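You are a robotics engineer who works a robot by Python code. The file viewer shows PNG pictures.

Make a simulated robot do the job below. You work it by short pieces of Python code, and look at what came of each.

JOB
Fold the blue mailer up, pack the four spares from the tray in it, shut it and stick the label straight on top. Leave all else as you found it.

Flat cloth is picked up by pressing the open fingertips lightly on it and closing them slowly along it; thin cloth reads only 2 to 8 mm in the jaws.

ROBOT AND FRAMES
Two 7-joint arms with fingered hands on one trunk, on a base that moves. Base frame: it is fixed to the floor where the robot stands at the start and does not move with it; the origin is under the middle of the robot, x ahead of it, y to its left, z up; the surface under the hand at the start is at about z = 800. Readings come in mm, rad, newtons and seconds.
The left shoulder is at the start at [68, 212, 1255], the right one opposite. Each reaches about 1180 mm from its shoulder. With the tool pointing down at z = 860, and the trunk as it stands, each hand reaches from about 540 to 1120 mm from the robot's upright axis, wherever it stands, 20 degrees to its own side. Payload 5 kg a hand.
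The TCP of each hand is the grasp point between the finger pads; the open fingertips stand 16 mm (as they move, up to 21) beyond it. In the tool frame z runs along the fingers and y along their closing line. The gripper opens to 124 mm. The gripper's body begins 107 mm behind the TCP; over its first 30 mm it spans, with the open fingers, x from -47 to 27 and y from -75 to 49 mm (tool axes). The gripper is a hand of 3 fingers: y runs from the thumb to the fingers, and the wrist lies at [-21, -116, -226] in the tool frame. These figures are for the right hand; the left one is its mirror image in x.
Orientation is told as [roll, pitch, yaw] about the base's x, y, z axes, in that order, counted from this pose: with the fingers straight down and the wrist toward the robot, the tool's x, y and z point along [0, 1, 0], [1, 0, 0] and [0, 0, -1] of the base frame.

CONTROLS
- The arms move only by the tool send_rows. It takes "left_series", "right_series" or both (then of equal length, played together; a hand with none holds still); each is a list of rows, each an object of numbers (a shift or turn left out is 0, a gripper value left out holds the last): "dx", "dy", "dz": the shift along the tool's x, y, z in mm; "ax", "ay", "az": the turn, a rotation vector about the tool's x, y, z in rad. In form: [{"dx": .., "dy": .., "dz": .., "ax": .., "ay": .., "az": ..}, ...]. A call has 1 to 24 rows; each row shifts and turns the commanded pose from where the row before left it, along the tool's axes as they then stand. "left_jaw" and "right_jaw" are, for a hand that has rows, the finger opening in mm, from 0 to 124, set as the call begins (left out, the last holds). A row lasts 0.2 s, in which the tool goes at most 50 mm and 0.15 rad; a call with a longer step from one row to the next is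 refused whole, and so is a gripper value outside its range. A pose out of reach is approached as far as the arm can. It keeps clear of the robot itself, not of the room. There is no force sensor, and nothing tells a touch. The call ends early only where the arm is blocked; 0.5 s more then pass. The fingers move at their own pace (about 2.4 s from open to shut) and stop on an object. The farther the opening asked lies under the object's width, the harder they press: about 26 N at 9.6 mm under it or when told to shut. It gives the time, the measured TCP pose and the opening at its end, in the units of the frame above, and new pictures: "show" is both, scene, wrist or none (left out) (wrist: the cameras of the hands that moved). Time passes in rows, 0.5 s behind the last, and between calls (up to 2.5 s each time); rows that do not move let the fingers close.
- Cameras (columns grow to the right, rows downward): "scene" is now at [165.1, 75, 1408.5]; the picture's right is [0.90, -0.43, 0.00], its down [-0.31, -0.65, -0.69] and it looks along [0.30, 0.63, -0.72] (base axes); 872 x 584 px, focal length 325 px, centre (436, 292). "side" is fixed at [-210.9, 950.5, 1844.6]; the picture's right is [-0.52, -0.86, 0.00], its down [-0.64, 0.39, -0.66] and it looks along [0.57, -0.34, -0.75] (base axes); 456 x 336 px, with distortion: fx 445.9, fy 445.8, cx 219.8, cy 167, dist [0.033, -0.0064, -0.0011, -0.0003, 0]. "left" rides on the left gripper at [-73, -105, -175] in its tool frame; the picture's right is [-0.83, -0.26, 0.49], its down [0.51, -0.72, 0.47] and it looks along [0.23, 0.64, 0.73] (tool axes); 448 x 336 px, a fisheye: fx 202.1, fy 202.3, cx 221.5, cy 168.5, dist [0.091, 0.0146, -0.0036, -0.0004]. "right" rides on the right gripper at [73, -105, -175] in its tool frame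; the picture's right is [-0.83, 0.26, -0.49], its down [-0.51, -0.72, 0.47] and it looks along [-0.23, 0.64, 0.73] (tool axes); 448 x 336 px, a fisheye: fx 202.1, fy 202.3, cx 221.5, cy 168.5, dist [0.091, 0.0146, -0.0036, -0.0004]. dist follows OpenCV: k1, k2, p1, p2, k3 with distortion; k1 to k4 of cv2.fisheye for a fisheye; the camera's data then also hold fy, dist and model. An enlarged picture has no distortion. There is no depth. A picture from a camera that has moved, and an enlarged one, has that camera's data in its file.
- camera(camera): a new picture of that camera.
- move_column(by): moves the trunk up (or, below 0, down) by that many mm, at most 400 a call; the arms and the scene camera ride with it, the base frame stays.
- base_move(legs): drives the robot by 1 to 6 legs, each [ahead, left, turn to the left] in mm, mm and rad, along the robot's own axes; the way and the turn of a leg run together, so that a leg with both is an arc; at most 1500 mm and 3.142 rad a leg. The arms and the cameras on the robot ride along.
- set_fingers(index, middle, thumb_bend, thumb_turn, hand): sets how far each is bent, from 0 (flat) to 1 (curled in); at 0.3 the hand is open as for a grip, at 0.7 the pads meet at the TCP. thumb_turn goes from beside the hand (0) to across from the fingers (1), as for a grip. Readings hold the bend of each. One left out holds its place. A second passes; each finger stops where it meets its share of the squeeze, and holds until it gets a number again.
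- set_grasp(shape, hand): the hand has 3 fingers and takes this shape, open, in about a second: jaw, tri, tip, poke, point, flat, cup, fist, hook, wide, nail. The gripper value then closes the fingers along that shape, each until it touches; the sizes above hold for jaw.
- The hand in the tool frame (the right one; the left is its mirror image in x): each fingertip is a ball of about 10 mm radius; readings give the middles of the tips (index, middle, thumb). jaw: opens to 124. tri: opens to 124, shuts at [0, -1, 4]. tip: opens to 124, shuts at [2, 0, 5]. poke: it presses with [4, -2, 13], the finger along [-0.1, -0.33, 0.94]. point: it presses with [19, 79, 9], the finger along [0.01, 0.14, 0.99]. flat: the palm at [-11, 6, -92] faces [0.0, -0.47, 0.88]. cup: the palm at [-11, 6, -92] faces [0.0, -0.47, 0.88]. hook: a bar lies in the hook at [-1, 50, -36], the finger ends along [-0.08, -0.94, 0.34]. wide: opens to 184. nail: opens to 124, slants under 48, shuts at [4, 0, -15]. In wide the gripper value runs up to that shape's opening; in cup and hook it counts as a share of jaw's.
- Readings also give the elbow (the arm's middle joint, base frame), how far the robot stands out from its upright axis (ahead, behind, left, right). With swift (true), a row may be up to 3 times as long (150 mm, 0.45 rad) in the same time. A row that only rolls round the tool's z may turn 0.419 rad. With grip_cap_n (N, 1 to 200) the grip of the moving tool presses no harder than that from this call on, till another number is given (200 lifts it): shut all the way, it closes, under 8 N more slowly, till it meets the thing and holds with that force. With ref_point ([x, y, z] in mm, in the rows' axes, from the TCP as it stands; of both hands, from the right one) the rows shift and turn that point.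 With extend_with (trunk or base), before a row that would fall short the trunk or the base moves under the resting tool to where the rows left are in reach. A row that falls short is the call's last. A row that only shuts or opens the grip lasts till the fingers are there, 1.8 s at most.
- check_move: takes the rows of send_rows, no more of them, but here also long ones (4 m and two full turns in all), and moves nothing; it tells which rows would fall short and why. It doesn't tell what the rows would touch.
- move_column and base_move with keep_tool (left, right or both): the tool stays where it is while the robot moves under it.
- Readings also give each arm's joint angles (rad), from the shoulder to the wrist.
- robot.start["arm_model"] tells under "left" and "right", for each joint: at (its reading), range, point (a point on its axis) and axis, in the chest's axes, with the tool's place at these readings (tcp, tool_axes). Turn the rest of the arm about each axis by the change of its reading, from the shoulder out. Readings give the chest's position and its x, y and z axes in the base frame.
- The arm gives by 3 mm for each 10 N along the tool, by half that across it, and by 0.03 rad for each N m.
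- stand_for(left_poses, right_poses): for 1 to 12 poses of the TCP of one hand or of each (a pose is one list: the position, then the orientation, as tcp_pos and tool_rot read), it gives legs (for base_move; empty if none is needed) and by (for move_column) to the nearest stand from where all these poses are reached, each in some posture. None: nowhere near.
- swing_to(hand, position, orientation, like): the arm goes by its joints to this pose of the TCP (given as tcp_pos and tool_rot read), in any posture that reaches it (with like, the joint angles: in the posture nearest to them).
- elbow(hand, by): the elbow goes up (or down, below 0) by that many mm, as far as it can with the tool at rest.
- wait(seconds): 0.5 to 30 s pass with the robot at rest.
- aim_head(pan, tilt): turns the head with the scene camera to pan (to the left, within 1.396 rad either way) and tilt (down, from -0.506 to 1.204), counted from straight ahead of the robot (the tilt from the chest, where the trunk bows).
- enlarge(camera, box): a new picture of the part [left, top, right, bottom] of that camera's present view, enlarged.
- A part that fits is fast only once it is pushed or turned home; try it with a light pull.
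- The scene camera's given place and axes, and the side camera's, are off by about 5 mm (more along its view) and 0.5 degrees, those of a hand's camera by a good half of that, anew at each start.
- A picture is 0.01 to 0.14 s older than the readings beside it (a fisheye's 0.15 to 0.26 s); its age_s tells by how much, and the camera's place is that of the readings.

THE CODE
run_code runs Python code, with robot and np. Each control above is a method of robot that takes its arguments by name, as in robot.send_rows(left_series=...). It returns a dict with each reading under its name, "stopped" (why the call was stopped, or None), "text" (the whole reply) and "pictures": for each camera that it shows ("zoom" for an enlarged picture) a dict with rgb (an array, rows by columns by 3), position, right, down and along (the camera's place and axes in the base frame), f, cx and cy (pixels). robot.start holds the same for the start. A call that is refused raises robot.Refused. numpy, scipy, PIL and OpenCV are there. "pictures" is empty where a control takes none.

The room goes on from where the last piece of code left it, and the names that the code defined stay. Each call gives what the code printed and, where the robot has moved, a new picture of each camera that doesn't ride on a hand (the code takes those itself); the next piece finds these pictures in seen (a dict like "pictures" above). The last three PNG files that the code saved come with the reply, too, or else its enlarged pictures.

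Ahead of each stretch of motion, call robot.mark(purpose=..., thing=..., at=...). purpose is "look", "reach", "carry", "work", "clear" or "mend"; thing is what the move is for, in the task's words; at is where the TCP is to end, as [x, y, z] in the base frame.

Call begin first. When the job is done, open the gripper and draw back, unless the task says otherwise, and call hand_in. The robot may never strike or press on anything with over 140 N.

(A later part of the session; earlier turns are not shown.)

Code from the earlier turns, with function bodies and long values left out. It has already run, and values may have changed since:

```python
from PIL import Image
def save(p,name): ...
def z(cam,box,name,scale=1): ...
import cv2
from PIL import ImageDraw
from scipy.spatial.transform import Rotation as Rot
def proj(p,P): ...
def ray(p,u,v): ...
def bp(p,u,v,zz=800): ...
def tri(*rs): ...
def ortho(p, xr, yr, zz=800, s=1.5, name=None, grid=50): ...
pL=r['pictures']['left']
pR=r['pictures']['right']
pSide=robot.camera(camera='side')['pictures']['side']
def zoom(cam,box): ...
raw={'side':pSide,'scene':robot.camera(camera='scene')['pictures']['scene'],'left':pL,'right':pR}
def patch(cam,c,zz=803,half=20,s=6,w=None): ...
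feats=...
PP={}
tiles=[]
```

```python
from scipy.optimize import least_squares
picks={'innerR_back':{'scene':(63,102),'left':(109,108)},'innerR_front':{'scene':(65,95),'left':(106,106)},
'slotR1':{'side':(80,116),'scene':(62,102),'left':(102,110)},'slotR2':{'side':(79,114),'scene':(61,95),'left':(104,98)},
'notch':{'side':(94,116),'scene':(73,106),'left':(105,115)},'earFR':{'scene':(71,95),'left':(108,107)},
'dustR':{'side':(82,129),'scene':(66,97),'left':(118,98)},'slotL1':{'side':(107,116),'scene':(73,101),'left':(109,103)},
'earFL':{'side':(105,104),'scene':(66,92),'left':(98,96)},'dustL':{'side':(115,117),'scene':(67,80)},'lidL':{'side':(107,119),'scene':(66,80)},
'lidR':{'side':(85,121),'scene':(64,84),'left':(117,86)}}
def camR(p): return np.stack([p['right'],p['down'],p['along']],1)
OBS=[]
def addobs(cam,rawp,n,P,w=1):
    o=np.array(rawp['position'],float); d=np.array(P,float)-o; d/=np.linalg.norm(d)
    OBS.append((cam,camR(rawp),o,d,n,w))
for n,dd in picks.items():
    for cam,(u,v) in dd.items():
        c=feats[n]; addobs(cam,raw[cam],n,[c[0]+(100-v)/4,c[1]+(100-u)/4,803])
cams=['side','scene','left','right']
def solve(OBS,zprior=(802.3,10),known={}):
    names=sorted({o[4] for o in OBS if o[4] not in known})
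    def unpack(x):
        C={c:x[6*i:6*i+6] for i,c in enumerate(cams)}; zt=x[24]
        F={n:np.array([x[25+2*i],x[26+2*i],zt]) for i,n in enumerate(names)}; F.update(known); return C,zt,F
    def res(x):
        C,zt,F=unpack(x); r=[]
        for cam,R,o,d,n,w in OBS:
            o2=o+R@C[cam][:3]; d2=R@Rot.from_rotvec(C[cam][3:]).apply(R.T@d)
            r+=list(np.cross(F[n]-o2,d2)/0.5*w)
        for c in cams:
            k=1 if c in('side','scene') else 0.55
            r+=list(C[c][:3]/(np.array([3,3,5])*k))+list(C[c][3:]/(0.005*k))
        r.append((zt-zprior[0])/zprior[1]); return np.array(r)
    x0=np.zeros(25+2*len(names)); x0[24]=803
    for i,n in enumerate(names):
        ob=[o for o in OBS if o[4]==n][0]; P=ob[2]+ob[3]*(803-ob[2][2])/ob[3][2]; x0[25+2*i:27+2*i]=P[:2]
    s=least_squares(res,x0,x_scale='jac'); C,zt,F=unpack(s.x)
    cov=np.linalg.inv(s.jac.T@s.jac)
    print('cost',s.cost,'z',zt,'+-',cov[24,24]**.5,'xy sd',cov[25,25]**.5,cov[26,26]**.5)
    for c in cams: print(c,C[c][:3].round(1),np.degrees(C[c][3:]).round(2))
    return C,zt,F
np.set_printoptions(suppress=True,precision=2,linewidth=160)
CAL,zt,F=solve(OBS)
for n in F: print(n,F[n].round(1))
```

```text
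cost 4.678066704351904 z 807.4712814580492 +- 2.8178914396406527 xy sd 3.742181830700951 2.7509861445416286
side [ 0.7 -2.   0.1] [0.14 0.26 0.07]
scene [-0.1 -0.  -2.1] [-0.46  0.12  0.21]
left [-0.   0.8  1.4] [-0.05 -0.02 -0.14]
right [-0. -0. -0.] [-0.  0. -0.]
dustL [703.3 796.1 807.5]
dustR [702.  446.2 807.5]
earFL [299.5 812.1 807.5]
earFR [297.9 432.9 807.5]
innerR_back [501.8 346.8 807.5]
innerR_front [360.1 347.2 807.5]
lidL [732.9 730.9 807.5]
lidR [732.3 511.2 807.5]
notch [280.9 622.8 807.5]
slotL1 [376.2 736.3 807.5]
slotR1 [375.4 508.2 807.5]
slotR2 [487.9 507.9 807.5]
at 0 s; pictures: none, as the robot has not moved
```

```python
AM=robot.start['arm_model']
R0=np.array([[0,1,0],[1,0,0],[0,0,-1.]]).T
def RPY(r,p,y): return Rot.from_euler('xyz',[r,p,y]).as_matrix()@R0
def toRPY(R): return Rot.from_matrix(R@R0.T).as_euler('xyz')
def rv(v): return Rot.from_rotvec(v).as_matrix()
def lg(R): return Rot.from_matrix(R).as_rotvec()
def rod(a,t):
    K=np.array([[0,-a[2],a[1]],[a[2],0,-a[0]],[-a[1],a[0],0]]); return np.eye(3)+np.sin(t)*K+(1-np.cos(t))*K@K
AMn={h:dict(at=np.array(m['at']),pt=np.array(m['point']),ax=np.array([np.array(a)/np.linalg.norm(a) for a in m['axis']]),rg=np.array(m['range']),tcp=np.array(m['tcp']),R=Rot.from_matrix(np.array(m['tool_axes']).T).as_matrix()) for h,m in AM.items()}
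def fk(h,q,ch):
    m=AMn[h]; R=ch[1].copy(); t=ch[0].copy(); pts=[];axs=[]
    for i in range(7):
        pts.append(R@m['pt'][i]+t); axs.append(R@m['ax'][i])
        Ri=rod(m['ax'][i],q[i]-m['at'][i]); t=t+R@(m['pt'][i]-Ri@m['pt'][i]); R=R@Ri
    return R@m['tcp']+t,R@m['R'],np.array(pts),np.array(axs)
def chest(s): return (np.array(s['chest position'],float),Rot.from_matrix(np.array(s['chest axes'],float).T).as_matrix())
def ik(h,P,R,ch,q0,it=60,elbow_up=0.0):
    m=AMn[h]; q=np.array(q0,float); lo,hi=m['rg'].T
    for k in range(it):
        p,Rr,pts,axs=fk(h,q,ch)
        e=np.r_[(P-p)/300,lg(R@Rr.T)]
        J=np.vstack([np.cross(axs,p-pts).T/300,axs.T])
        w=np.ones(7)
        for _ in range(3):
            Jw=J*w; dq=w*(Jw.T@np.linalg.solve(Jw@Jw.T+1e-4*np.eye(6),e))
            bad=((q+dq>hi-0.02)&(dq>0))|((q+dq<lo+0.02)&(dq<0)); 
            if not (bad&(w>0)).any(): break
            w[bad]=0
        n=np.abs(dq).max()
        if n>0.2: dq*=0.2/n
        q=np.clip(q+dq,lo+0.01,hi-0.01)
        if np.linalg.norm(e)<1e-4: break
    return q,np.linalg.norm(e)*300
S=robot.start
for h in('left','right'):
    p,R,pts,_=fk(h,np.array(S[h+'_joint angles']),chest(S)); print(p,toRPY(R)); print(pts)
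def family(h,P,R,ch,n=25,seed=0):
    rng=np.random.default_rng(seed); m=AMn[h]; out=[]
    for i in range(n):
        q0=np.clip(m['at']+rng.normal(0,0.7,7),*m['rg'].T)
        q,e=ik(h,P,R,ch,q0)
        if e<1:
            pts=fk(h,q,ch)[2]; out.append((q,pts[3],np.minimum(q-m['rg'][:,0],m['rg'][:,1]-q).min()))
    return out
def ori(yaw,tilt,roll=0):
    # degrees: yaw about z; tilt>0: the fingers point ahead (wrist lower, behind the thumb); roll about the hand's own ahead axis
    return rv([0,0,np.radians(yaw)])@rv([np.radians(roll),0,0])@rv([0,-np.radians(tilt),0])@R0
th=np.array([0,-72,2.])
keys=[('right','front',[275,580,812],ori(15,35),th),('left','hold',[430,690,815],ori(-35,0),np.zeros(3)),('left','dust',[680,805,812],ori(-90,35),th),('left','sideL',[430,905,812],ori(-90,35),th),('right','sideR',[400,340,812],ori(90,35),th),('left','pinchL',[430,740,840],ori(-90,0),np.zeros(3)),('right','pinchR',[430,505,840],ori(90,0),np.zeros(3))]
for xb in(-150,-250,-350):
    ch=chest(S); ch=(ch[0]+[xb+5,623,0],ch[1]); print('xb',xb)
    for h,n,P,R,off in keys:
        fam=family(h,np.array(P)-R@off,R,ch,12)
        fam.sort(key=lambda f:-f[2])
        print(' ',n,len(fam),*( (fam[0][0],fam[0][1].round(),round(fam[0][2],2)) if fam else ()))
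```

```text
[369.6  475.67 927.69] [-0. -0. -0.]
[[  69.2   127.4  1254.68]
 [  69.2   211.1  1254.68]
 [  -7.28  304.71 1177.29]
 [-157.08  544.29  993.91]
 [ -17.52  550.46 1035.63]
 [ 253.76  497.72 1153.15]
 [ 286.86  497.54 1109.28]]
[594.82  88.57 925.84] [-0.  0. -0.]
[[  69.2  -128.5  1254.68]
 [  69.2  -212.3  1254.68]
 [ 133.12 -213.73 1126.18]
 [ 306.46 -193.41  838.12]
 [ 379.86 -101.47  924.29]
 [ 479.54   67.51 1151.63]
 [ 512.51   67.49 1107.65]]
xb -150
  front 2 [ 0.88  0.84 -1.38  2.5  -0.63 -1.31  1.33] [ 72.  77. 944.] 0.01
  hold 10 [ 0.98  0.77 -0.9   2.21  0.61 -1.25  0.51] [ 127. 1148.  954.] 0.3
  dust 8 [ 1.31  0.51 -0.72  1.02  2.08 -1.35 -1.49] [ 265. 1048.  994.] 0.66
  sideL 9 [ 0.67  0.88 -0.32  1.76  2.12 -1.27 -1.37] [  26. 1196.  956.] 0.74
  sideR 6 [ 0.59  0.9  -0.27  1.83  2.12 -1.25 -1.37] [ -1.  41. 959.] 0.68
  pinchL 8 [ 1.03  0.79 -0.72  1.99  1.41 -1.34 -0.73] [ 140. 1156.  972.] 0.52
  pinchR 8 [ 1.66  0.98 -1.55  1.99  1.68 -0.87 -0.72] [ 202.   33. 1151.] 0.52
xb -250
  front 9 [ 0.54  0.6  -0.77  2.35 -0.38 -1.01  0.89] [-113.  160.  850.] 0.16
  hold 9 [ 1.03  0.64 -0.8   1.97  0.69 -1.25  0.31] [  65. 1099.  935.] 0.54
  dust 0
  sideL 8 [ 0.95  0.79 -0.49  1.48  2.12 -1.33 -1.42] [  18. 1164.  965.] 0.67
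  sideR 7 [ 0.92  0.88 -0.55  1.57  2.19 -1.26 -1.44] [ -5.  54. 982.] 0.67
  pinchL 9 [ 1.14  0.64 -0.7   1.72  1.41 -1.43 -0.86] [  97. 1102.  964.] 0.58
  pinchR 9 [ 1.72  0.85 -1.55  1.72  1.83 -0.93 -0.89] [ 151.   75. 1152.] 0.79
xb -350
  front 12 [ 1.52  0.8  -1.7   2.16 -0.32 -1.15  1.65] [  37.   94. 1077.] 0.35
  hold 6 [ 1.07  0.44 -0.63  1.7   0.69 -1.28  0.06] [   2. 1020.  911.] 0.72
  dust 0
  sideL 8 [ 1.17  0.63 -0.54  1.13  2.05 -1.47 -1.48] [   9. 1101.  976.] 0.54
  sideR 6 [ 1.02  0.51 -0.21  1.25  1.81 -1.61 -1.38] [-18. 185. 919.] 0.39
  pinchL 8 [ 1.28  0.51 -0.71  1.39  1.41 -1.47 -1.02] [  59. 1046.  985.] 0.54
  pinchR 9 [ 1.74  0.69 -1.52  1.4   1.94 -1.02 -1.06] [ 100.  132. 1146.] 0.92
at 0 s; pictures: none, as the robot has not moved
```

```python
robot.mark(purpose='reach',thing='blue mailer',at=[380,713,926])
S=robot.base_move(legs=[[-215,622,0]]); print(S['text'])
S=robot.aim_head(pan=0.0,tilt=0.35); print(S['text']); print({k:v for k,v in S['pictures']['scene'].items() if k!='rgb'})
```

```text
t: 5.7
left_tcp_pos: [161.3, 1094.5, 927.6]
left_tool_rot: [-0.004, 0.001, -0.008]
left_finger_gap: 123.6
left_shape: jaw
left_bend: [0.3, 0.3, 0.3, 0.97]
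left_fingertips: [[-8.8, 70.3, 4.2], [15.9, 70.2, 4.7], [-0.3, -72.8, 2.1]]
left_joint angles: [-0.328, 0.71, 0.901, 2.51, 1.033, -1.337, 0.182]
left_elbow: [-364.3, 1165.5, 994.7]
right_tcp_pos: [385.7, 704.9, 926.2]
right_tool_rot: [-0.001, 0.0, -0.009]
right_finger_gap: 123.8
right_shape: jaw
right_bend: [0.3, 0.3, 0.3, 0.97]
right_fingertips: [[8.7, 71.1, 4.4], [-15.5, 71.9, 4.4], [-0.2, -72.0, 1.9]]
right_joint angles: [0.913, 0.01, -0.721, 2.136, -0.126, -1.99, 0.663]
right_elbow: [95.7, 425.8, 838.6]
trunk travel left (down, up): [-448.0, 115.0]
robot x, y, heading: [-211.5, 619.6, -0.007]
stands out: [690.0, 260.0, 638.0, 291.0]
chest position: [-161.3, 621.5, 1263.8]
chest axes: [[0.8999, -0.0072, -0.4361], [0.0075, 1.0, -0.001], [0.4361, -0.0024, 0.8999]]
head pan, tilt: [1.129, 0.803]
t: 7.5
left_tcp_pos: [162.1, 1094.1, 928.9]
left_tool_rot: [-0.002, 0.003, -0.008]
left_finger_gap: 123.6
left_shape: jaw
left_bend: [0.3, 0.3, 0.3, 0.97]
left_fingertips: [[-8.8, 70.3, 4.2], [15.9, 70.2, 4.7], [-0.3, -72.8, 2.1]]
left_joint angles: [-0.328, 0.71, 0.899, 2.51, 1.031, -1.337, 0.182]
left_elbow: [-364.3, 1165.5, 994.7]
right_tcp_pos: [385.3, 704.1, 926.4]
right_tool_rot: [0.001, 0.0, -0.009]
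right_finger_gap: 123.8
right_shape: jaw
right_bend: [0.3, 0.3, 0.3, 0.97]
right_fingertips: [[8.7, 71.1, 4.4], [-15.5, 71.9, 4.4], [-0.2, -72.0, 1.9]]
right_joint angles: [0.913, 0.01, -0.721, 2.136, -0.126, -1.99, 0.663]
right_elbow: [95.6, 424.6, 837.4]
trunk travel left (down, up): [-448.0, 115.0]
robot x, y, heading: [-211.5, 619.4, -0.007]
stands out: [690.0, 260.0, 637.0, 292.0]
chest position: [-160.0, 619.0, 1264.2]
chest axes: [[0.8998, -0.0068, -0.4362], [0.0075, 1.0, 0.0], [0.4362, -0.0033, 0.8999]]
head pan, tilt: [0.0, 0.351]
{'position': array([  15.9,  617.7, 1449.7]), 'right': array([-0.01, -1.  ,  0.  ]), 'down': array([-0.34,  0.  , -0.94]), 'along': array([ 0.94, -0.01, -0.34]), 'f': 325.4, 'cx': 436.0, 'cy': 292.0, 'age_s': 0.036}
at 7 s; pictures: scene, side
```

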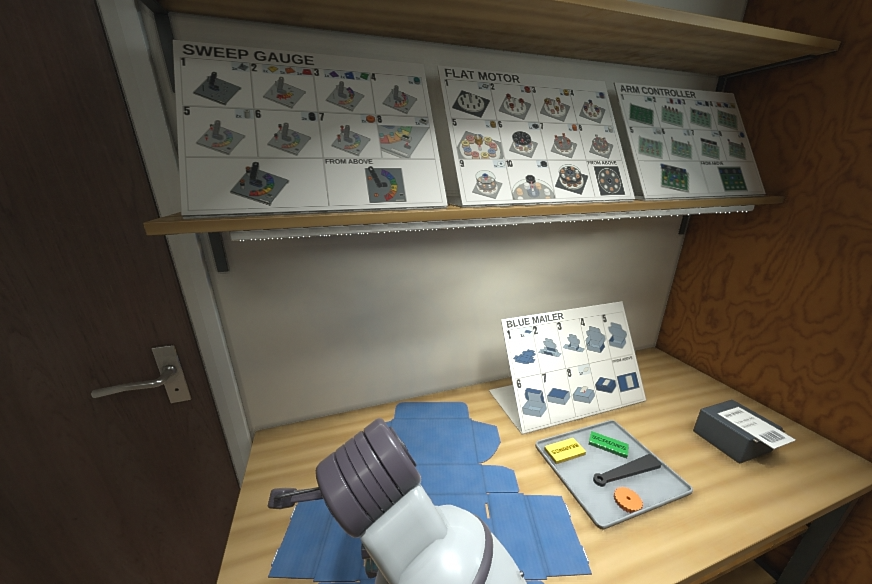

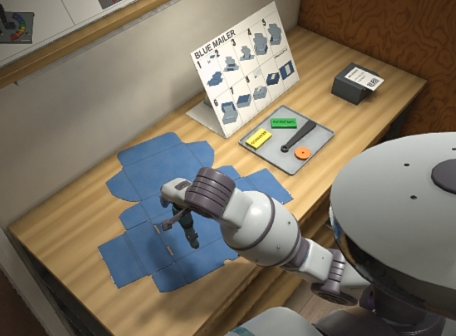

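```python
robot.mark(purpose='look',thing='blue mailer',at=[385,704,926])
S=robot.aim_head(pan=0.0,tilt=0.92)
robot.mark(purpose='reach',thing='front wall of the mailer',at=[162,1094,928])
S=robot.set_grasp(shape='nail',hand='left'); print(S['text'])
```

```text
t: 9.8
left_tcp_pos: [162.0, 1094.1, 928.9]
left_tool_rot: [-0.002, 0.001, -0.008]
left_finger_gap: 116.3
left_shape: nail
left_bend: [0.31, 0.92, 0.3, 0.97]
left_fingertips: [[0.3, 71.2, 2.9], [13.3, -4.0, -55.3], [-0.3, -72.8, 2.1]]
left_joint angles: [-0.328, 0.71, 0.901, 2.51, 1.031, -1.337, 0.182]
left_elbow: [-364.3, 1165.5, 994.7]
right_tcp_pos: [385.2, 704.1, 926.3]
right_tool_rot: [0.001, 0.0, -0.009]
right_finger_gap: 123.8
right_shape: jaw
right_bend: [0.3, 0.3, 0.3, 0.97]
right_fingertips: [[8.7, 71.1, 4.4], [-15.5, 71.9, 4.4], [-0.2, -72.0, 1.9]]
right_joint angles: [0.913, 0.01, -0.721, 2.136, -0.124, -1.99, 0.663]
right_elbow: [95.6, 424.6, 837.4]
trunk travel left (down, up): [-448.0, 115.0]
robot x, y, heading: [-211.5, 619.4, -0.007]
stands out: [690.0, 260.0, 637.0, 292.0]
chest position: [-160.0, 619.0, 1264.2]
chest axes: [[0.8998, -0.0068, -0.4362], [0.0075, 1.0, 0.0], [0.4362, -0.0033, 0.8999]]
head pan, tilt: [0.0, 0.922]
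at 10 s; pictures: scene, side
```

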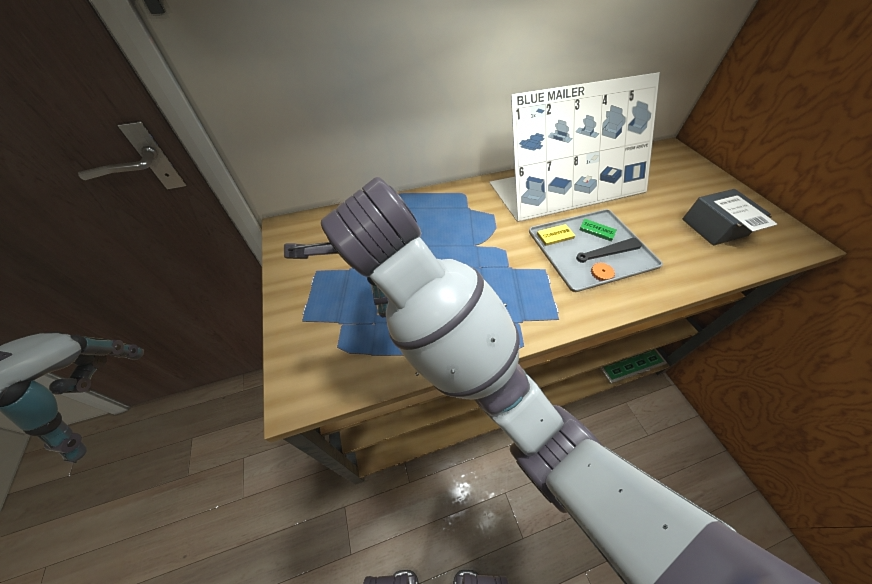

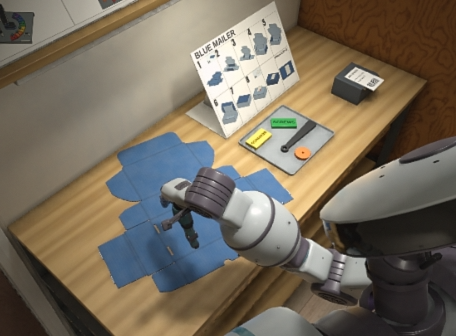

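```python
pS0=robot.camera(camera='scene')['pictures']['scene']; print(pS0['position'],pS0['along'])
for uv in[(30,440),(2,508),(130,410),(262,372)]: print('floor',bp(pS0,*uv,0).round())
for uv in[(265,438),(262,221),(845,254),(677,139)]: print('table',bp(pS0,*uv,803).round())
pa=z('scene',[0,310,180,480],'a.png')
pb=z('scene',[0,280,300,584],'b.png')
pl=robot.camera(camera='left')['pictures']['left']
Image.fromarray(np.asarray(pl['rgb']).astype(np.uint8)).resize((896,672),Image.LANCZOS).save('c.png')
```

```text
[  -4.   617.8 1399.1] [ 0.61 -0.   -0.8 ]
floor [ 325. 2245.    0.]
floor [  96. 2175.    0.]
floor [ 441. 1910.    0.]
floor [ 608. 1405.    0.]
table [136. 910. 803.]
table [ 698. 1093.  803.]
table [ 563. -419.  803.]
table [1132. -253.  803.]
at 14 s; pictures: a.png, b.png, c.png
```

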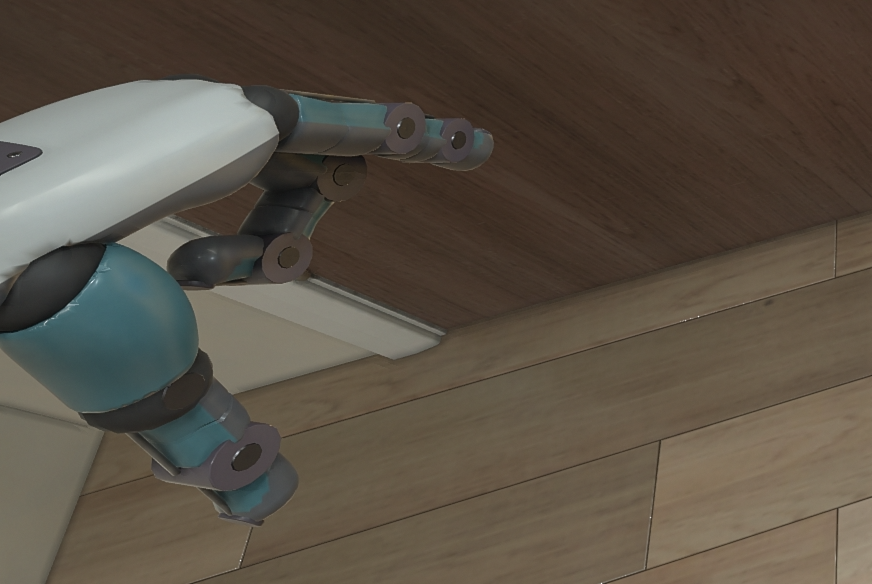

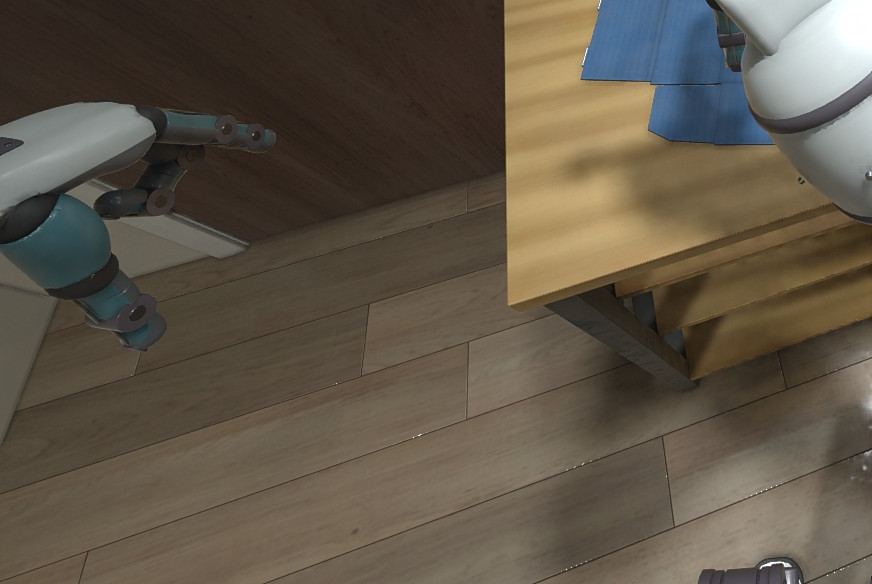

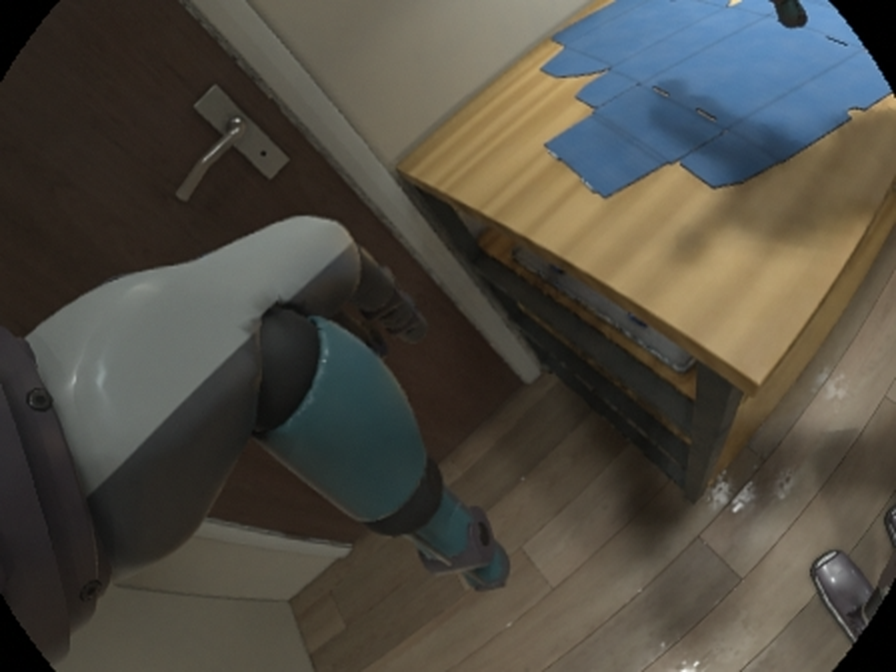

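```python
def corr(p,cam,rawp=None):
    # apply the fitted mount correction
    R=camR(rawp if rawp is not None else p); c=CAL[cam]; M=R@rv(c[3:])@R.T
    q=dict(p); q['position']=np.array(p['position'])+R@c[:3]
    for k in('right','down','along'): q[k]=M@np.array(p[k])
    return q
def plane(p,O,A,B,ar,br,s,name=None,grid=10,marks=()):
    # picture: right = +A, down = +B
    W=int((ar[1]-ar[0])*s); H=int((br[1]-br[0])*s)
    jj,ii=np.meshgrid(np.arange(W),np.arange(H))
    P=np.asarray(O)+(ar[0]+jj/s)[...,None]*np.asarray(A)+(br[0]+ii/s)[...,None]*np.asarray(B)
    uv=proj(p,P).astype(np.float32)
    im=cv2.remap(np.asarray(p['rgb']).astype(np.uint8),uv[...,0],uv[...,1],cv2.INTER_CUBIC)
    im=(255*(im/255.)**0.7).astype(np.uint8)
    I=Image.fromarray(im); D=ImageDraw.Draw(I)
    for a in range(int(np.ceil(ar[0]/grid))*grid,int(ar[1]),grid):
        D.text(((a-ar[0])*s-6,2),str(a),fill=(255,255,0))
        for b in range(int(np.ceil(br[0]/grid))*grid,int(br[1]),grid):
            D.ellipse([(a-ar[0])*s-1,(b-br[0])*s-1,(a-ar[0])*s+1,(b-br[0])*s+1],fill=(255,0,0))
    for b in range(int(np.ceil(br[0]/grid))*grid,int(br[1]),grid): D.text((2,(b-br[0])*s-5),str(b),fill=(255,255,0))
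    for a,b,r in marks: D.ellipse([(a-r-ar[0])*s,(b-r-br[0])*s,(a+r-ar[0])*s,(b+r-br[0])*s],outline=(0,255,0))
    if name: I.save(name)
    return I
def pose(S,h): return np.array(S[h+'_tcp_pos'],float),RPY(*S[h+'_tool_rot'])
P,R=pose(S,'left')
pa=zoom('scene',[0,370,146,468])
plane(corr(pa,'scene'),P,R[:,1],R[:,2],(-120,0),(-110,30),6,'a.png',10,[(-72.8,2.1,10)])
pb=z('left',[195,235,275,305],'b.png',1.5)
pa=zoom('scene',[30,310,176,408])
plane(corr(pa,'scene'),P,R[:,1],R[:,2],(-20,110),(-120,30),6,'c.png',10,[(71.2,2.9,10)]);
```

```text
at 18 s; pictures: a.png, b.png, c.png
```

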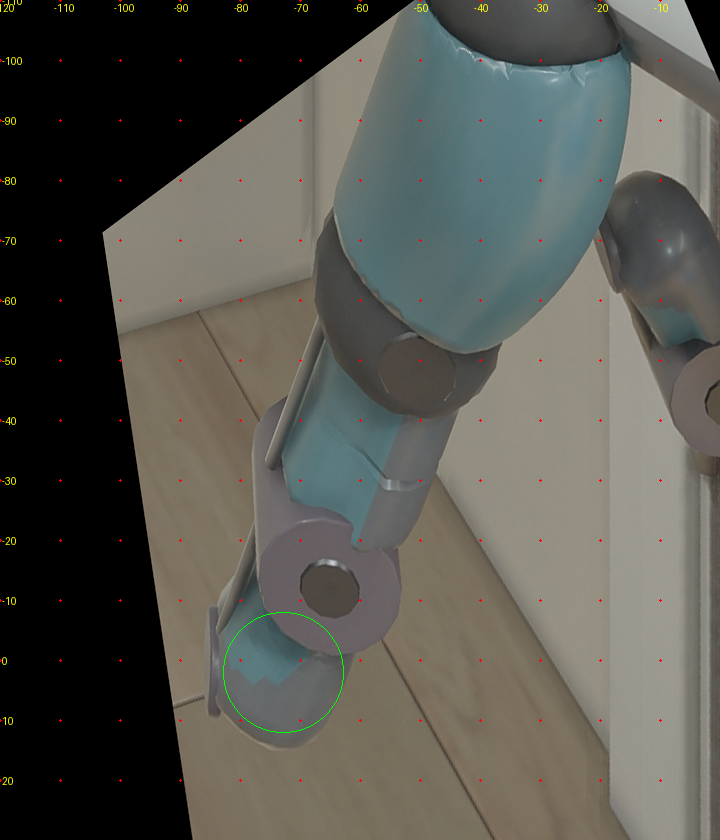

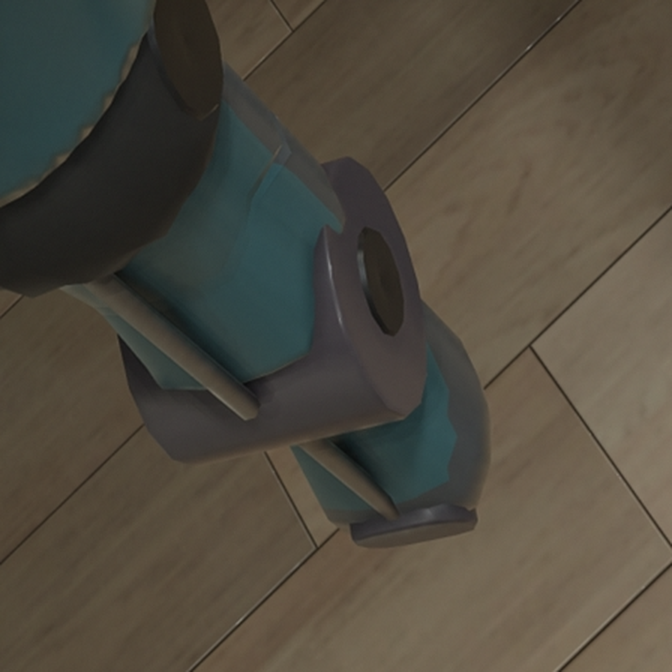

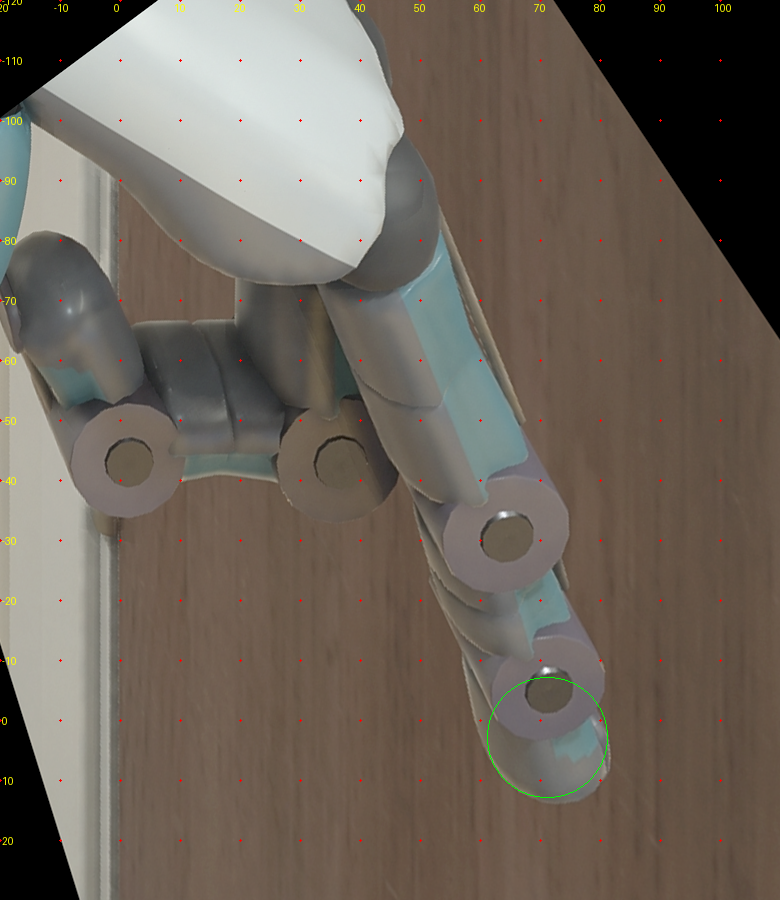

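```python
from scipy.spatial.transform import Slerp
from scipy.interpolate import CubicSpline, PchipInterpolator
CMD={h:pose(S,h) for h in('left','right')}
def T(P,R,off=(0,0,0)): return (np.array(P,float)-R@np.array(off,float),R)
def dense(h,wps,smooth=True,start=None):
    w=[start or CMD[h]]+list(wps); Ps=np.array([a[0] for a in w]); Rs=[a[1] for a in w]
    L=[max(np.linalg.norm(Ps[i+1]-Ps[i]),np.linalg.norm(lg(Rs[i].T@Rs[i+1]))*300,1e-3) for i in range(len(w)-1)]
    s=np.r_[0,np.cumsum(L)]; sl=Slerp(s,Rot.from_matrix(Rs))
    f=PchipInterpolator(s,Ps) if smooth and len(w)>2 else (lambda u:np.array([np.interp(u,s,Ps[:,k]) for k in range(3)]).T)
    return s[-1],(lambda u:(np.asarray(f(np.clip(u,0,1)*s[-1])),sl(np.clip(u,0,1)*s[-1]).as_matrix()))
def prof(n,ease=True):
    v=np.ones(n)
    if ease and n>=3: v[0]=0.55; v[-1]=0.45
    if ease and n>=8: v[0]=0.4; v[1]=0.8; v[-2]=0.7; v[-1]=0.3
    return np.cumsum(v)/v.sum()
def torows(h,poses):
    P,R=CMD[h]; rows=[]
    for Q,Rq in poses:
        d=R.T@(Q-P); a=lg(R.T@Rq); rows.append(dict(zip(('dx','dy','dz','ax','ay','az'),[round(float(x),5) for x in np.r_[d,a]]))); P,R=Q,Rq
    return rows
def okrows(rows): return all(np.linalg.norm([r['dx'],r['dy'],r['dz']])<49.5 and np.linalg.norm([r['ax'],r['ay'],r['az']])<0.148 for r in rows)
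def plan(left=None,right=None,step=40,smooth=True,n=None,ease=True):
    D={h:dense(h,w,smooth) for h,w in(('left',left),('right',right)) if w}
    n=n or max(1,int(np.ceil(max(d[0] for d in D.values())/step)))
    while True:
        out={h:[d[1](u) for u in prof(n,ease)] for h,d in D.items()}
        if all(okrows(torows(h,o)) for h,o in out.items()): return out
        n+=1
def tips(S,h):
    P,R=pose(S,h); return P+np.array(S[h+'_fingertips'])@R.T
def status(hs=('left','right')):
    for h in hs:
        P,R=pose(S,h); print(h,'P',P.round(1),'err',(P-CMD[h][0]).round(1),np.degrees(lg(R@CMD[h][1].T)).round(1),'gap',S[h+'_finger_gap'],'bend',S[h+'_bend'],'elb',S[h+'_elbow'],'\n   tips',tips(S,h).round(1).tolist(),'tool',S[h+'_fingertips'],'\n   q',S[h+'_joint angles'])
def send(pl,quiet=False,**kw):
    global S
    n=len(next(iter(pl.values()))); k=int(np.ceil(n/24)); cuts=np.linspace(0,n,k+1).round().astype(int)
    for a,b in zip(cuts[:-1],cuts[1:]):
        args={h+'_series':torows(h,p[a:b]) for h,p in pl.items()}
        S=robot.send_rows(**args,**kw); kw={k_:v for k_,v in kw.items() if k_ not in('left_jaw','right_jaw')}
        if S['stopped']:
            print('STOPPED',S['stopped']); print(S['text'][:600])
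            for h in pl: CMD[h]=pose(S,h)
            status(); return False
        for h,p in pl.items(): CMD[h]=p[b-1]
    if not quiet: status(tuple(pl))
    return True
def check(pl):
    n=len(next(iter(pl.values()))); idx=np.unique(np.linspace(0,n-1,min(n,24)).round().astype(int))
    r=robot.check_move(**{h+'_series':torows(h,[p[i] for i in idx]) for h,p in pl.items()}); print(n,'rows:',r['text'][:700])
def simq(pl,ev=3):
    ch=chest(S); out={}
    for h,ps in pl.items():
        q=np.array(S[h+'_joint angles']); qs=[]
        for i,(P,R) in enumerate(ps):
            q,e=ik(h,P,R,ch,q,30); qs.append(q)
            if ev and (i%ev==0 or i==len(ps)-1):
                pts=fk(h,q,ch)[2]; print(h,i,'e %.1f'%e,q,'elb',pts[3].round(),'wr',pts[5].round())
        out[h]=qs
    return out
pl=plan(left=[T([215,850,915],ori(-20,5)),T([272,700,850],ori(-15,10))],right=[T([435,570,850],ori(75,0))])
check(pl); simq(pl);
```

```text
11 rows: left hand would fall short: row 1, 2, 3, 4, 5, 6, 7, 8, 9 (row 1: joint 4 at its end (1 is at the shoulder); short by 17.0 mm and 0.017 rad; the last pose is in reach with the trunk moved by 50.0 mm; with extend_with the robot looks for a place from which the rows are in reach)
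left fingertips at the last pose, as now bent (base frame): [[339.0, 681.0, 859.0], [261.0, 715.0, 904.0], [203.0, 717.0, 835.0]]
right fingertips at the last pose, as now bent (base frame): [[444.0, 641.0, 846.0], [469.0, 636.0, 845.0], [416.0, 501.0, 848.0]]
left 0 e 10.6 [-0.35  0.75  0.88  2.5   1.05 -1.29  0.2 ] elb [-359. 1180. 1010.] wr [  55. 1113. 1152.]
left 3 e 55.6 [-0.18  0.95  0.54  2.5   1.03 -1.19  0.3 ] elb [-269. 1231. 1024.] wr [ 118. 1044. 1130.]
left 6 e 66.5 [ 1.51  1.4  -1.5   2.5   0.63 -0.88  1.03] elb [ -33. 1295. 1199.] wr [ 173.  915. 1104.]
left 9 e 21.9 [ 1.36  0.99 -1.52  2.5   0.18 -1.33  1.35] elb [  95. 1209. 1077.] wr [ 148.  769. 1051.]
left 10 e 12.8 [ 1.34  0.96 -1.52  2.5   0.14 -1.37  1.36] elb [ 100. 1199. 1064.] wr [ 142.  758. 1046.]
right 0 e 0.0 [ 0.91  0.03 -0.7   2.14 -0.08 -1.95  0.62] elb [ 92. 413. 837.] wr [ 273.  671. 1148.]
right 3 e 0.0 [ 0.89  0.19 -0.59  2.15  0.29 -1.74  0.32] elb [ 82. 336. 838.] wr [ 308.  588. 1125.]
right 6 e 0.0 [ 0.9   0.33 -0.51  2.05  0.69 -1.58 -0.08] elb [ 83. 267. 857.] wr [ 361.  511. 1100.]
right 9 e 0.0 [ 0.95  0.42 -0.5   1.91  1.02 -1.54 -0.5 ] elb [ 96. 226. 881.] wr [ 419.  457. 1078.]
right 10 e 0.0 [ 0.96  0.43 -0.5   1.89  1.05 -1.54 -0.55] elb [ 98. 224. 884.] wr [ 426.  453. 1075.]
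at 21 s; pictures: scene, side
```

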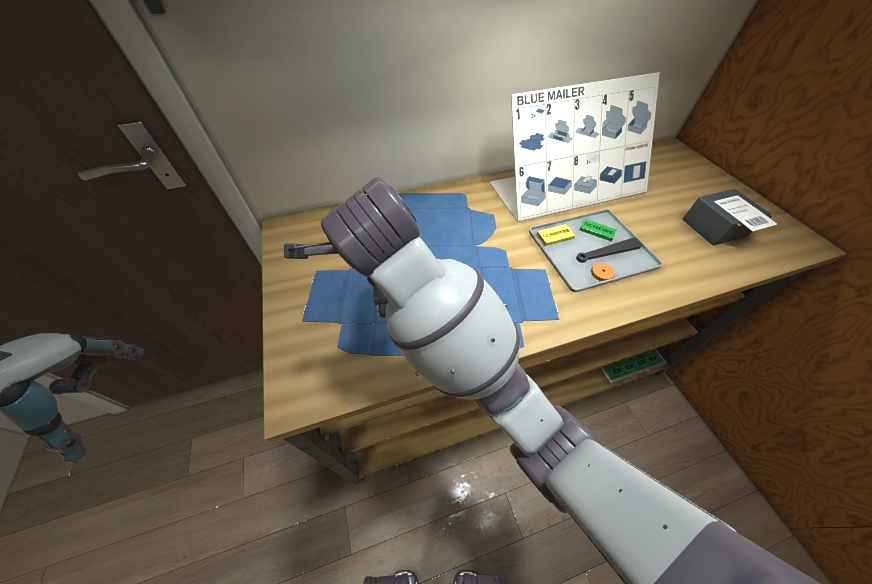

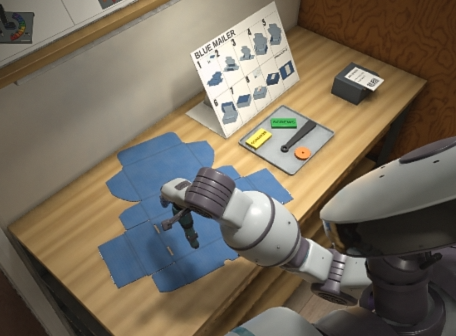

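```python
robot.mark(purpose='reach',thing='front wall of the mailer',at=[272,700,850])
S=robot.move_column(by=100,keep_tool='both'); print(S['text'])
CMD={h:pose(S,h) for h in('left','right')}
pl=plan(left=[T([235,880,905],ori(-20,5)),T([285,700,850],ori(-15,10))],right=[T([435,570,850],ori(75,0))])
check(pl); simq(pl);
```

```text
t: 23.5
left_tcp_pos: [161.2, 1093.4, 926.8]
left_tool_rot: [-0.004, 0.004, -0.009]
left_finger_gap: 116.3
left_shape: nail
left_bend: [0.31, 0.93, 0.3, 0.97]
left_fingertips: [[0.3, 71.2, 2.9], [13.0, -4.5, -55.5], [-0.3, -72.8, 2.1]]
left_joint angles: [-0.431, 0.623, 0.59, 2.335, 0.803, -1.241, 0.082]
left_elbow: [-382.5, 1126.1, 1040.3]
right_tcp_pos: [384.7, 704.3, 925.3]
right_tool_rot: [0.0, 0.004, -0.009]
right_finger_gap: 123.8
right_shape: jaw
right_bend: [0.3, 0.3, 0.3, 0.97]
right_fingertips: [[8.7, 71.1, 4.4], [-15.5, 71.9, 4.4], [-0.2, -72.0, 1.9]]
right_joint angles: [0.604, 0.105, -0.764, 1.937, -0.079, -1.707, 0.756]
right_elbow: [24.8, 381.6, 939.8]
trunk travel left (down, up): [-548.0, 15.0]
robot x, y, heading: [-211.5, 619.4, -0.007]
stands out: [689.0, 260.0, 598.0, 323.0]
chest position: [-213.2, 620.0, 1369.6]
chest axes: [[0.9833, -0.0074, -0.1819], [0.0075, 1.0, 0.0], [0.1819, -0.0014, 0.9833]]
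head pan, tilt: [0.0, 0.922]
11 rows: every row is in reach
left fingertips at the last pose, as now bent (base frame): [[354.0, 682.0, 861.0], [275.0, 716.0, 906.0], [218.0, 718.0, 837.0]]
right fingertips at the last pose, as now bent (base frame): [[445.0, 641.0, 847.0], [470.0, 636.0, 846.0], [417.0, 501.0, 849.0]]
left 0 e 0.0 [-0.41  0.63  0.55  2.35  0.79 -1.24  0.09] elb [-375. 1129. 1037.] wr [  52. 1103. 1152.]
left 3 e 0.0 [-0.25  0.64  0.24  2.39  0.66 -1.23  0.11] elb [-316. 1124. 1007.] wr [  91. 1006. 1135.]
left 6 e 0.0 [-0.05  0.51 -0.09  2.37  0.41 -1.24  0.14] elb [-253. 1065.  951.] wr [ 124.  891. 1105.]
left 9 e 0.0 [ 0.02  0.29 -0.32  2.26  0.08 -1.2   0.21] elb [-231.  958.  905.] wr [ 141.  773. 1058.]
left 10 e 0.0 [ 0.03  0.27 -0.34  2.25  0.04 -1.19  0.21] elb [-230.  946.  902.] wr [ 143.  760. 1052.]
right 0 e 0.0 [ 0.61  0.13 -0.75  1.94 -0.03 -1.67  0.71] elb [ 24. 369. 941.] wr [ 273.  672. 1148.]
right 3 e 0.0 [ 0.63  0.3  -0.71  1.92  0.32 -1.43  0.38] elb [ 28. 288. 958.] wr [ 308.  588. 1125.]
right 6 e 0.0 [ 0.69  0.44 -0.72  1.81  0.74 -1.24 -0.09] elb [ 43. 222. 993.] wr [ 361.  511. 1100.]
right 9 e 0.0 [ 0.78  0.51 -0.76  1.64  1.11 -1.21 -0.61] elb [  66.  196. 1024.] wr [ 419.  458. 1078.]
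right 10 e 0.0 [ 0.79  0.51 -0.76  1.62  1.15 -1.22 -0.66] elb [  68.  195. 1026.] wr [ 426.  453. 1075.]
at 24 s; pictures: scene, side
```

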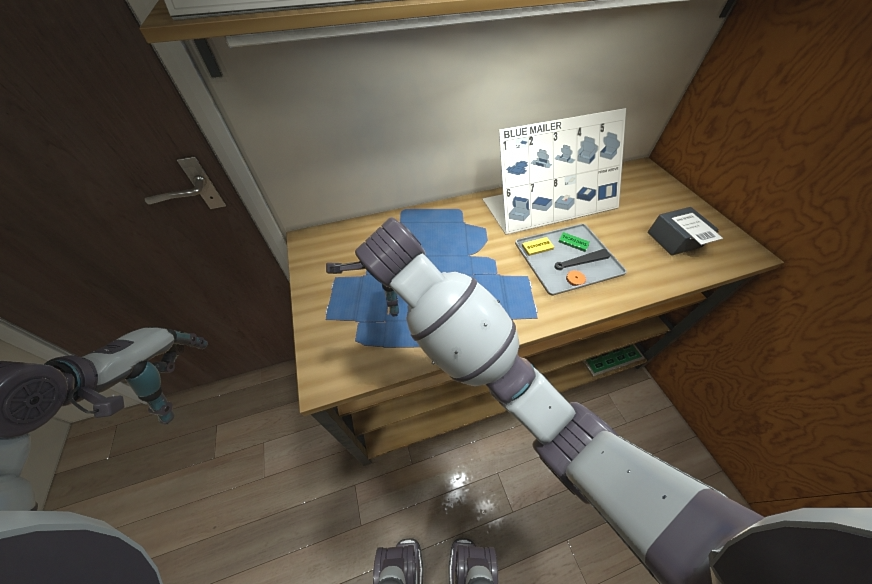

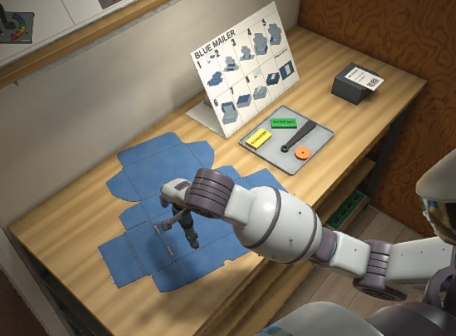

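```python
robot.mark(purpose='reach',thing='front wall of the mailer',at=[285,700,840])
pl=plan(left=[T([235,880,905],ori(-20,5)),T([285,700,835],ori(-10,8))],right=[T([440,570,845],ori(75,0))])
send(pl,left_jaw=42,right_jaw=70)
def wrist(h,name=None,sc=2):
    p=robot.camera(camera=h)['pictures'][h]
    if name: Image.fromarray(np.asarray(p['rgb']).astype(np.uint8)).resize((448*sc,336*sc),Image.LANCZOS).save(name)
    return p
pl_=wrist('left','a.png'); pr_=wrist('right','b.png')
```

```text
left P [286.3 701.1 838.5] err [1.3 1.1 3.5] [ 0.4 -0.1 -0.2] gap 42.1 bend [0.67, 0.93, 0.49, 1.0] elb [-230.5, 921.6, 895.9] 
   tips [[313.6, 692.5, 858.4], [276.8, 716.2, 894.2], [252.6, 703.6, 849.5]] tool [[-3.5, 30.9, -15.8], [13.6, -4.2, -56.7], [-3.4, -31.7, -15.6]] 
   q [0.024, 0.22, -0.344, 2.225, -0.045, -1.236, 0.265]
right P [440.8 570.6 846.2] err [0.8 0.6 1.2] [-0.  -0.2  0.2] gap 71.7 bend [0.47, 0.47, 0.46, 1.0] elb [75.1, 192.2, 1027.5] 
   tips [[444.8, 616.4, 841.3], [468.5, 610.0, 840.9], [428.8, 526.3, 843.3]] tool [[7.8, 45.3, 4.9], [-16.7, 45.2, 5.4], [0.3, -45.9, 2.9]] 
   q [0.803, 0.511, -0.785, 1.602, 1.162, -1.199, -0.672]
at 27 s; pictures: scene, side, a.png, b.png
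```

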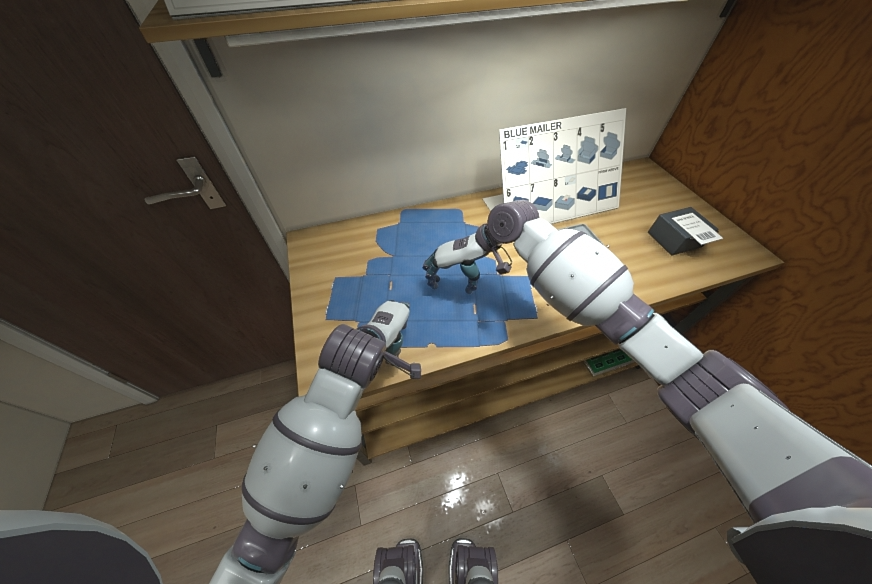

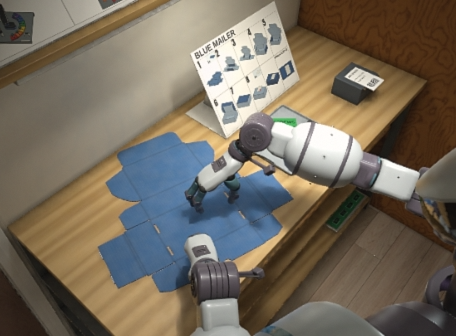

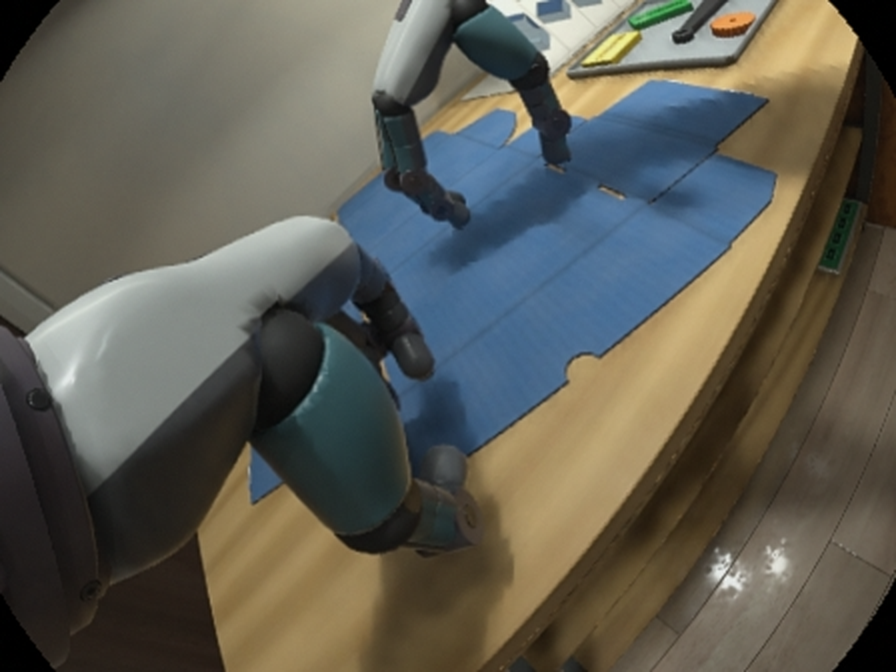

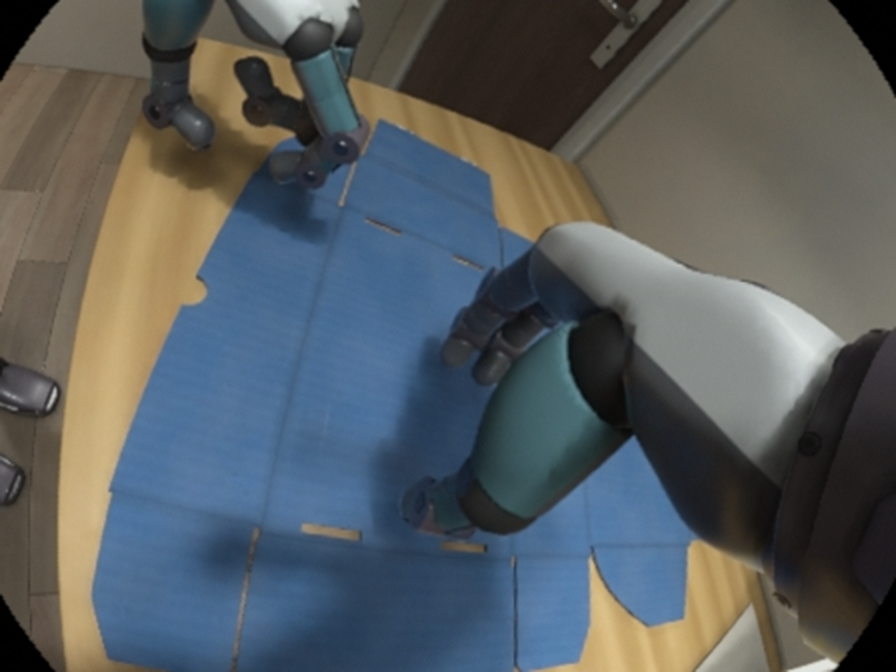

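```python
S=robot.camera(camera='right'); status()
raw['right']=S['pictures']['right']; raw['left']=robot.camera(camera='left')['pictures']['left']; raw['scene']=robot.camera(camera='scene')['pictures']['scene']
P,R=pose(S,'left')
pz=z('right',[62,35,137,91],'a.png',2)
pz2=zoom('right',[55,0,195,105])
plane(pz2,P-3.4*R[:,0],R[:,1],R[:,2],(-80,70),(-100,10),6,'b.png',10,[(-31.7,-15.6,10),(30.9,-15.8,10)])
feats2={k:F[k][:2].round() for k in['innerR_front','slotR1','slotR2','notch','earFR','dustR','slotL1','lidL']}
tiles=[]
for cam in ['scene','left','right']:
    row=[]
    for n,c in feats2.items():
        p,im=patch(cam,c,zz=805,half=20,s=4)
        im=im.copy(); cv2.drawMarker(im,(80,80),(255,0,0),cv2.MARKER_CROSS,8,1); row.append(im)
    tiles.append(row)
Image.fromarray(np.vstack([np.hstack(r) for r in tiles])).save('c.png'); print(feats2)
```

```text
Traceback (most recent call last):
  File "code18", line 2, in <module>
    S=robot.camera(camera='right'); status()
                                    ~~~~~~^^
  File "code15", line 34, in status
    P,R=pose(S,h); print(h,'P',P.round(1),'err',(P-CMD[h][0]).round(1),np.degrees(lg(R@CMD[h][1].T)).round(1),'gap',S[h+'_finger_gap'],'bend',S[h+'_bend'],'elb',S[h+'_elbow'],'\n   tips',tips(S,h).round(1).tolist(),'tool',S[h+'_fingertips'],'\n   q',S[h+'_joint angles'])
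        ~~~~^^^^^
  File "code14", line 25, in pose
    def pose(S,h): return np.array(S[h+'_tcp_pos'],float),RPY(*S[h+'_tool_rot'])
                                   ~^^^^^^^^^^^^^^
KeyError: 'left_tcp_pos'
at 27 s; pictures: none, as the robot has not moved
```

```python
print(S.keys())
raw['right']=S['pictures']['right']; raw['left']=robot.camera(camera='left')['pictures']['left']; raw['scene']=robot.camera(camera='scene')['pictures']['scene']
P=np.array([286.3,701.1,838.5]); R=rv(np.radians([0.4,-0.1,-0.2]))@CMD['left'][1]
pz=z('right',[62,35,137,91],'a.png',2)
pz2=zoom('right',[55,0,195,105])
plane(pz2,P-3.4*R[:,0],R[:,1],R[:,2],(-80,70),(-100,10),6,'b.png',10,[(-31.7,-15.6,10),(30.9,-15.8,10)])
feats2={k:F[k][:2].round() for k in['innerR_front','slotR1','slotR2','notch','earFR','dustR','slotL1','lidL']}
tiles=[]
for cam in ['scene','left','right']:
    row=[]
    for n,c in feats2.items():
        p,im=patch(cam,c,zz=805,half=20,s=4)
        im=im.copy(); cv2.drawMarker(im,(80,80),(255,0,0),cv2.MARKER_CROSS,8,1); row.append(im)
    tiles.append(row)
Image.fromarray(np.vstack([np.hstack(r) for r in tiles])).save('c.png'); print(feats2)
```

```text
dict_keys(['stopped', 'text', 'taken', 'pictures'])
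{'innerR_front': array([360., 347.]), 'slotR1': array([375., 508.]), 'slotR2': array([488., 508.]), 'notch': array([281., 623.]), 'earFR': array([298., 433.]), 'dustR': array([702., 446.]), 'slotL1': array([376., 736.]), 'lidL': array([733., 731.])}
at 27 s; pictures: a.png, b.png, c.png
```

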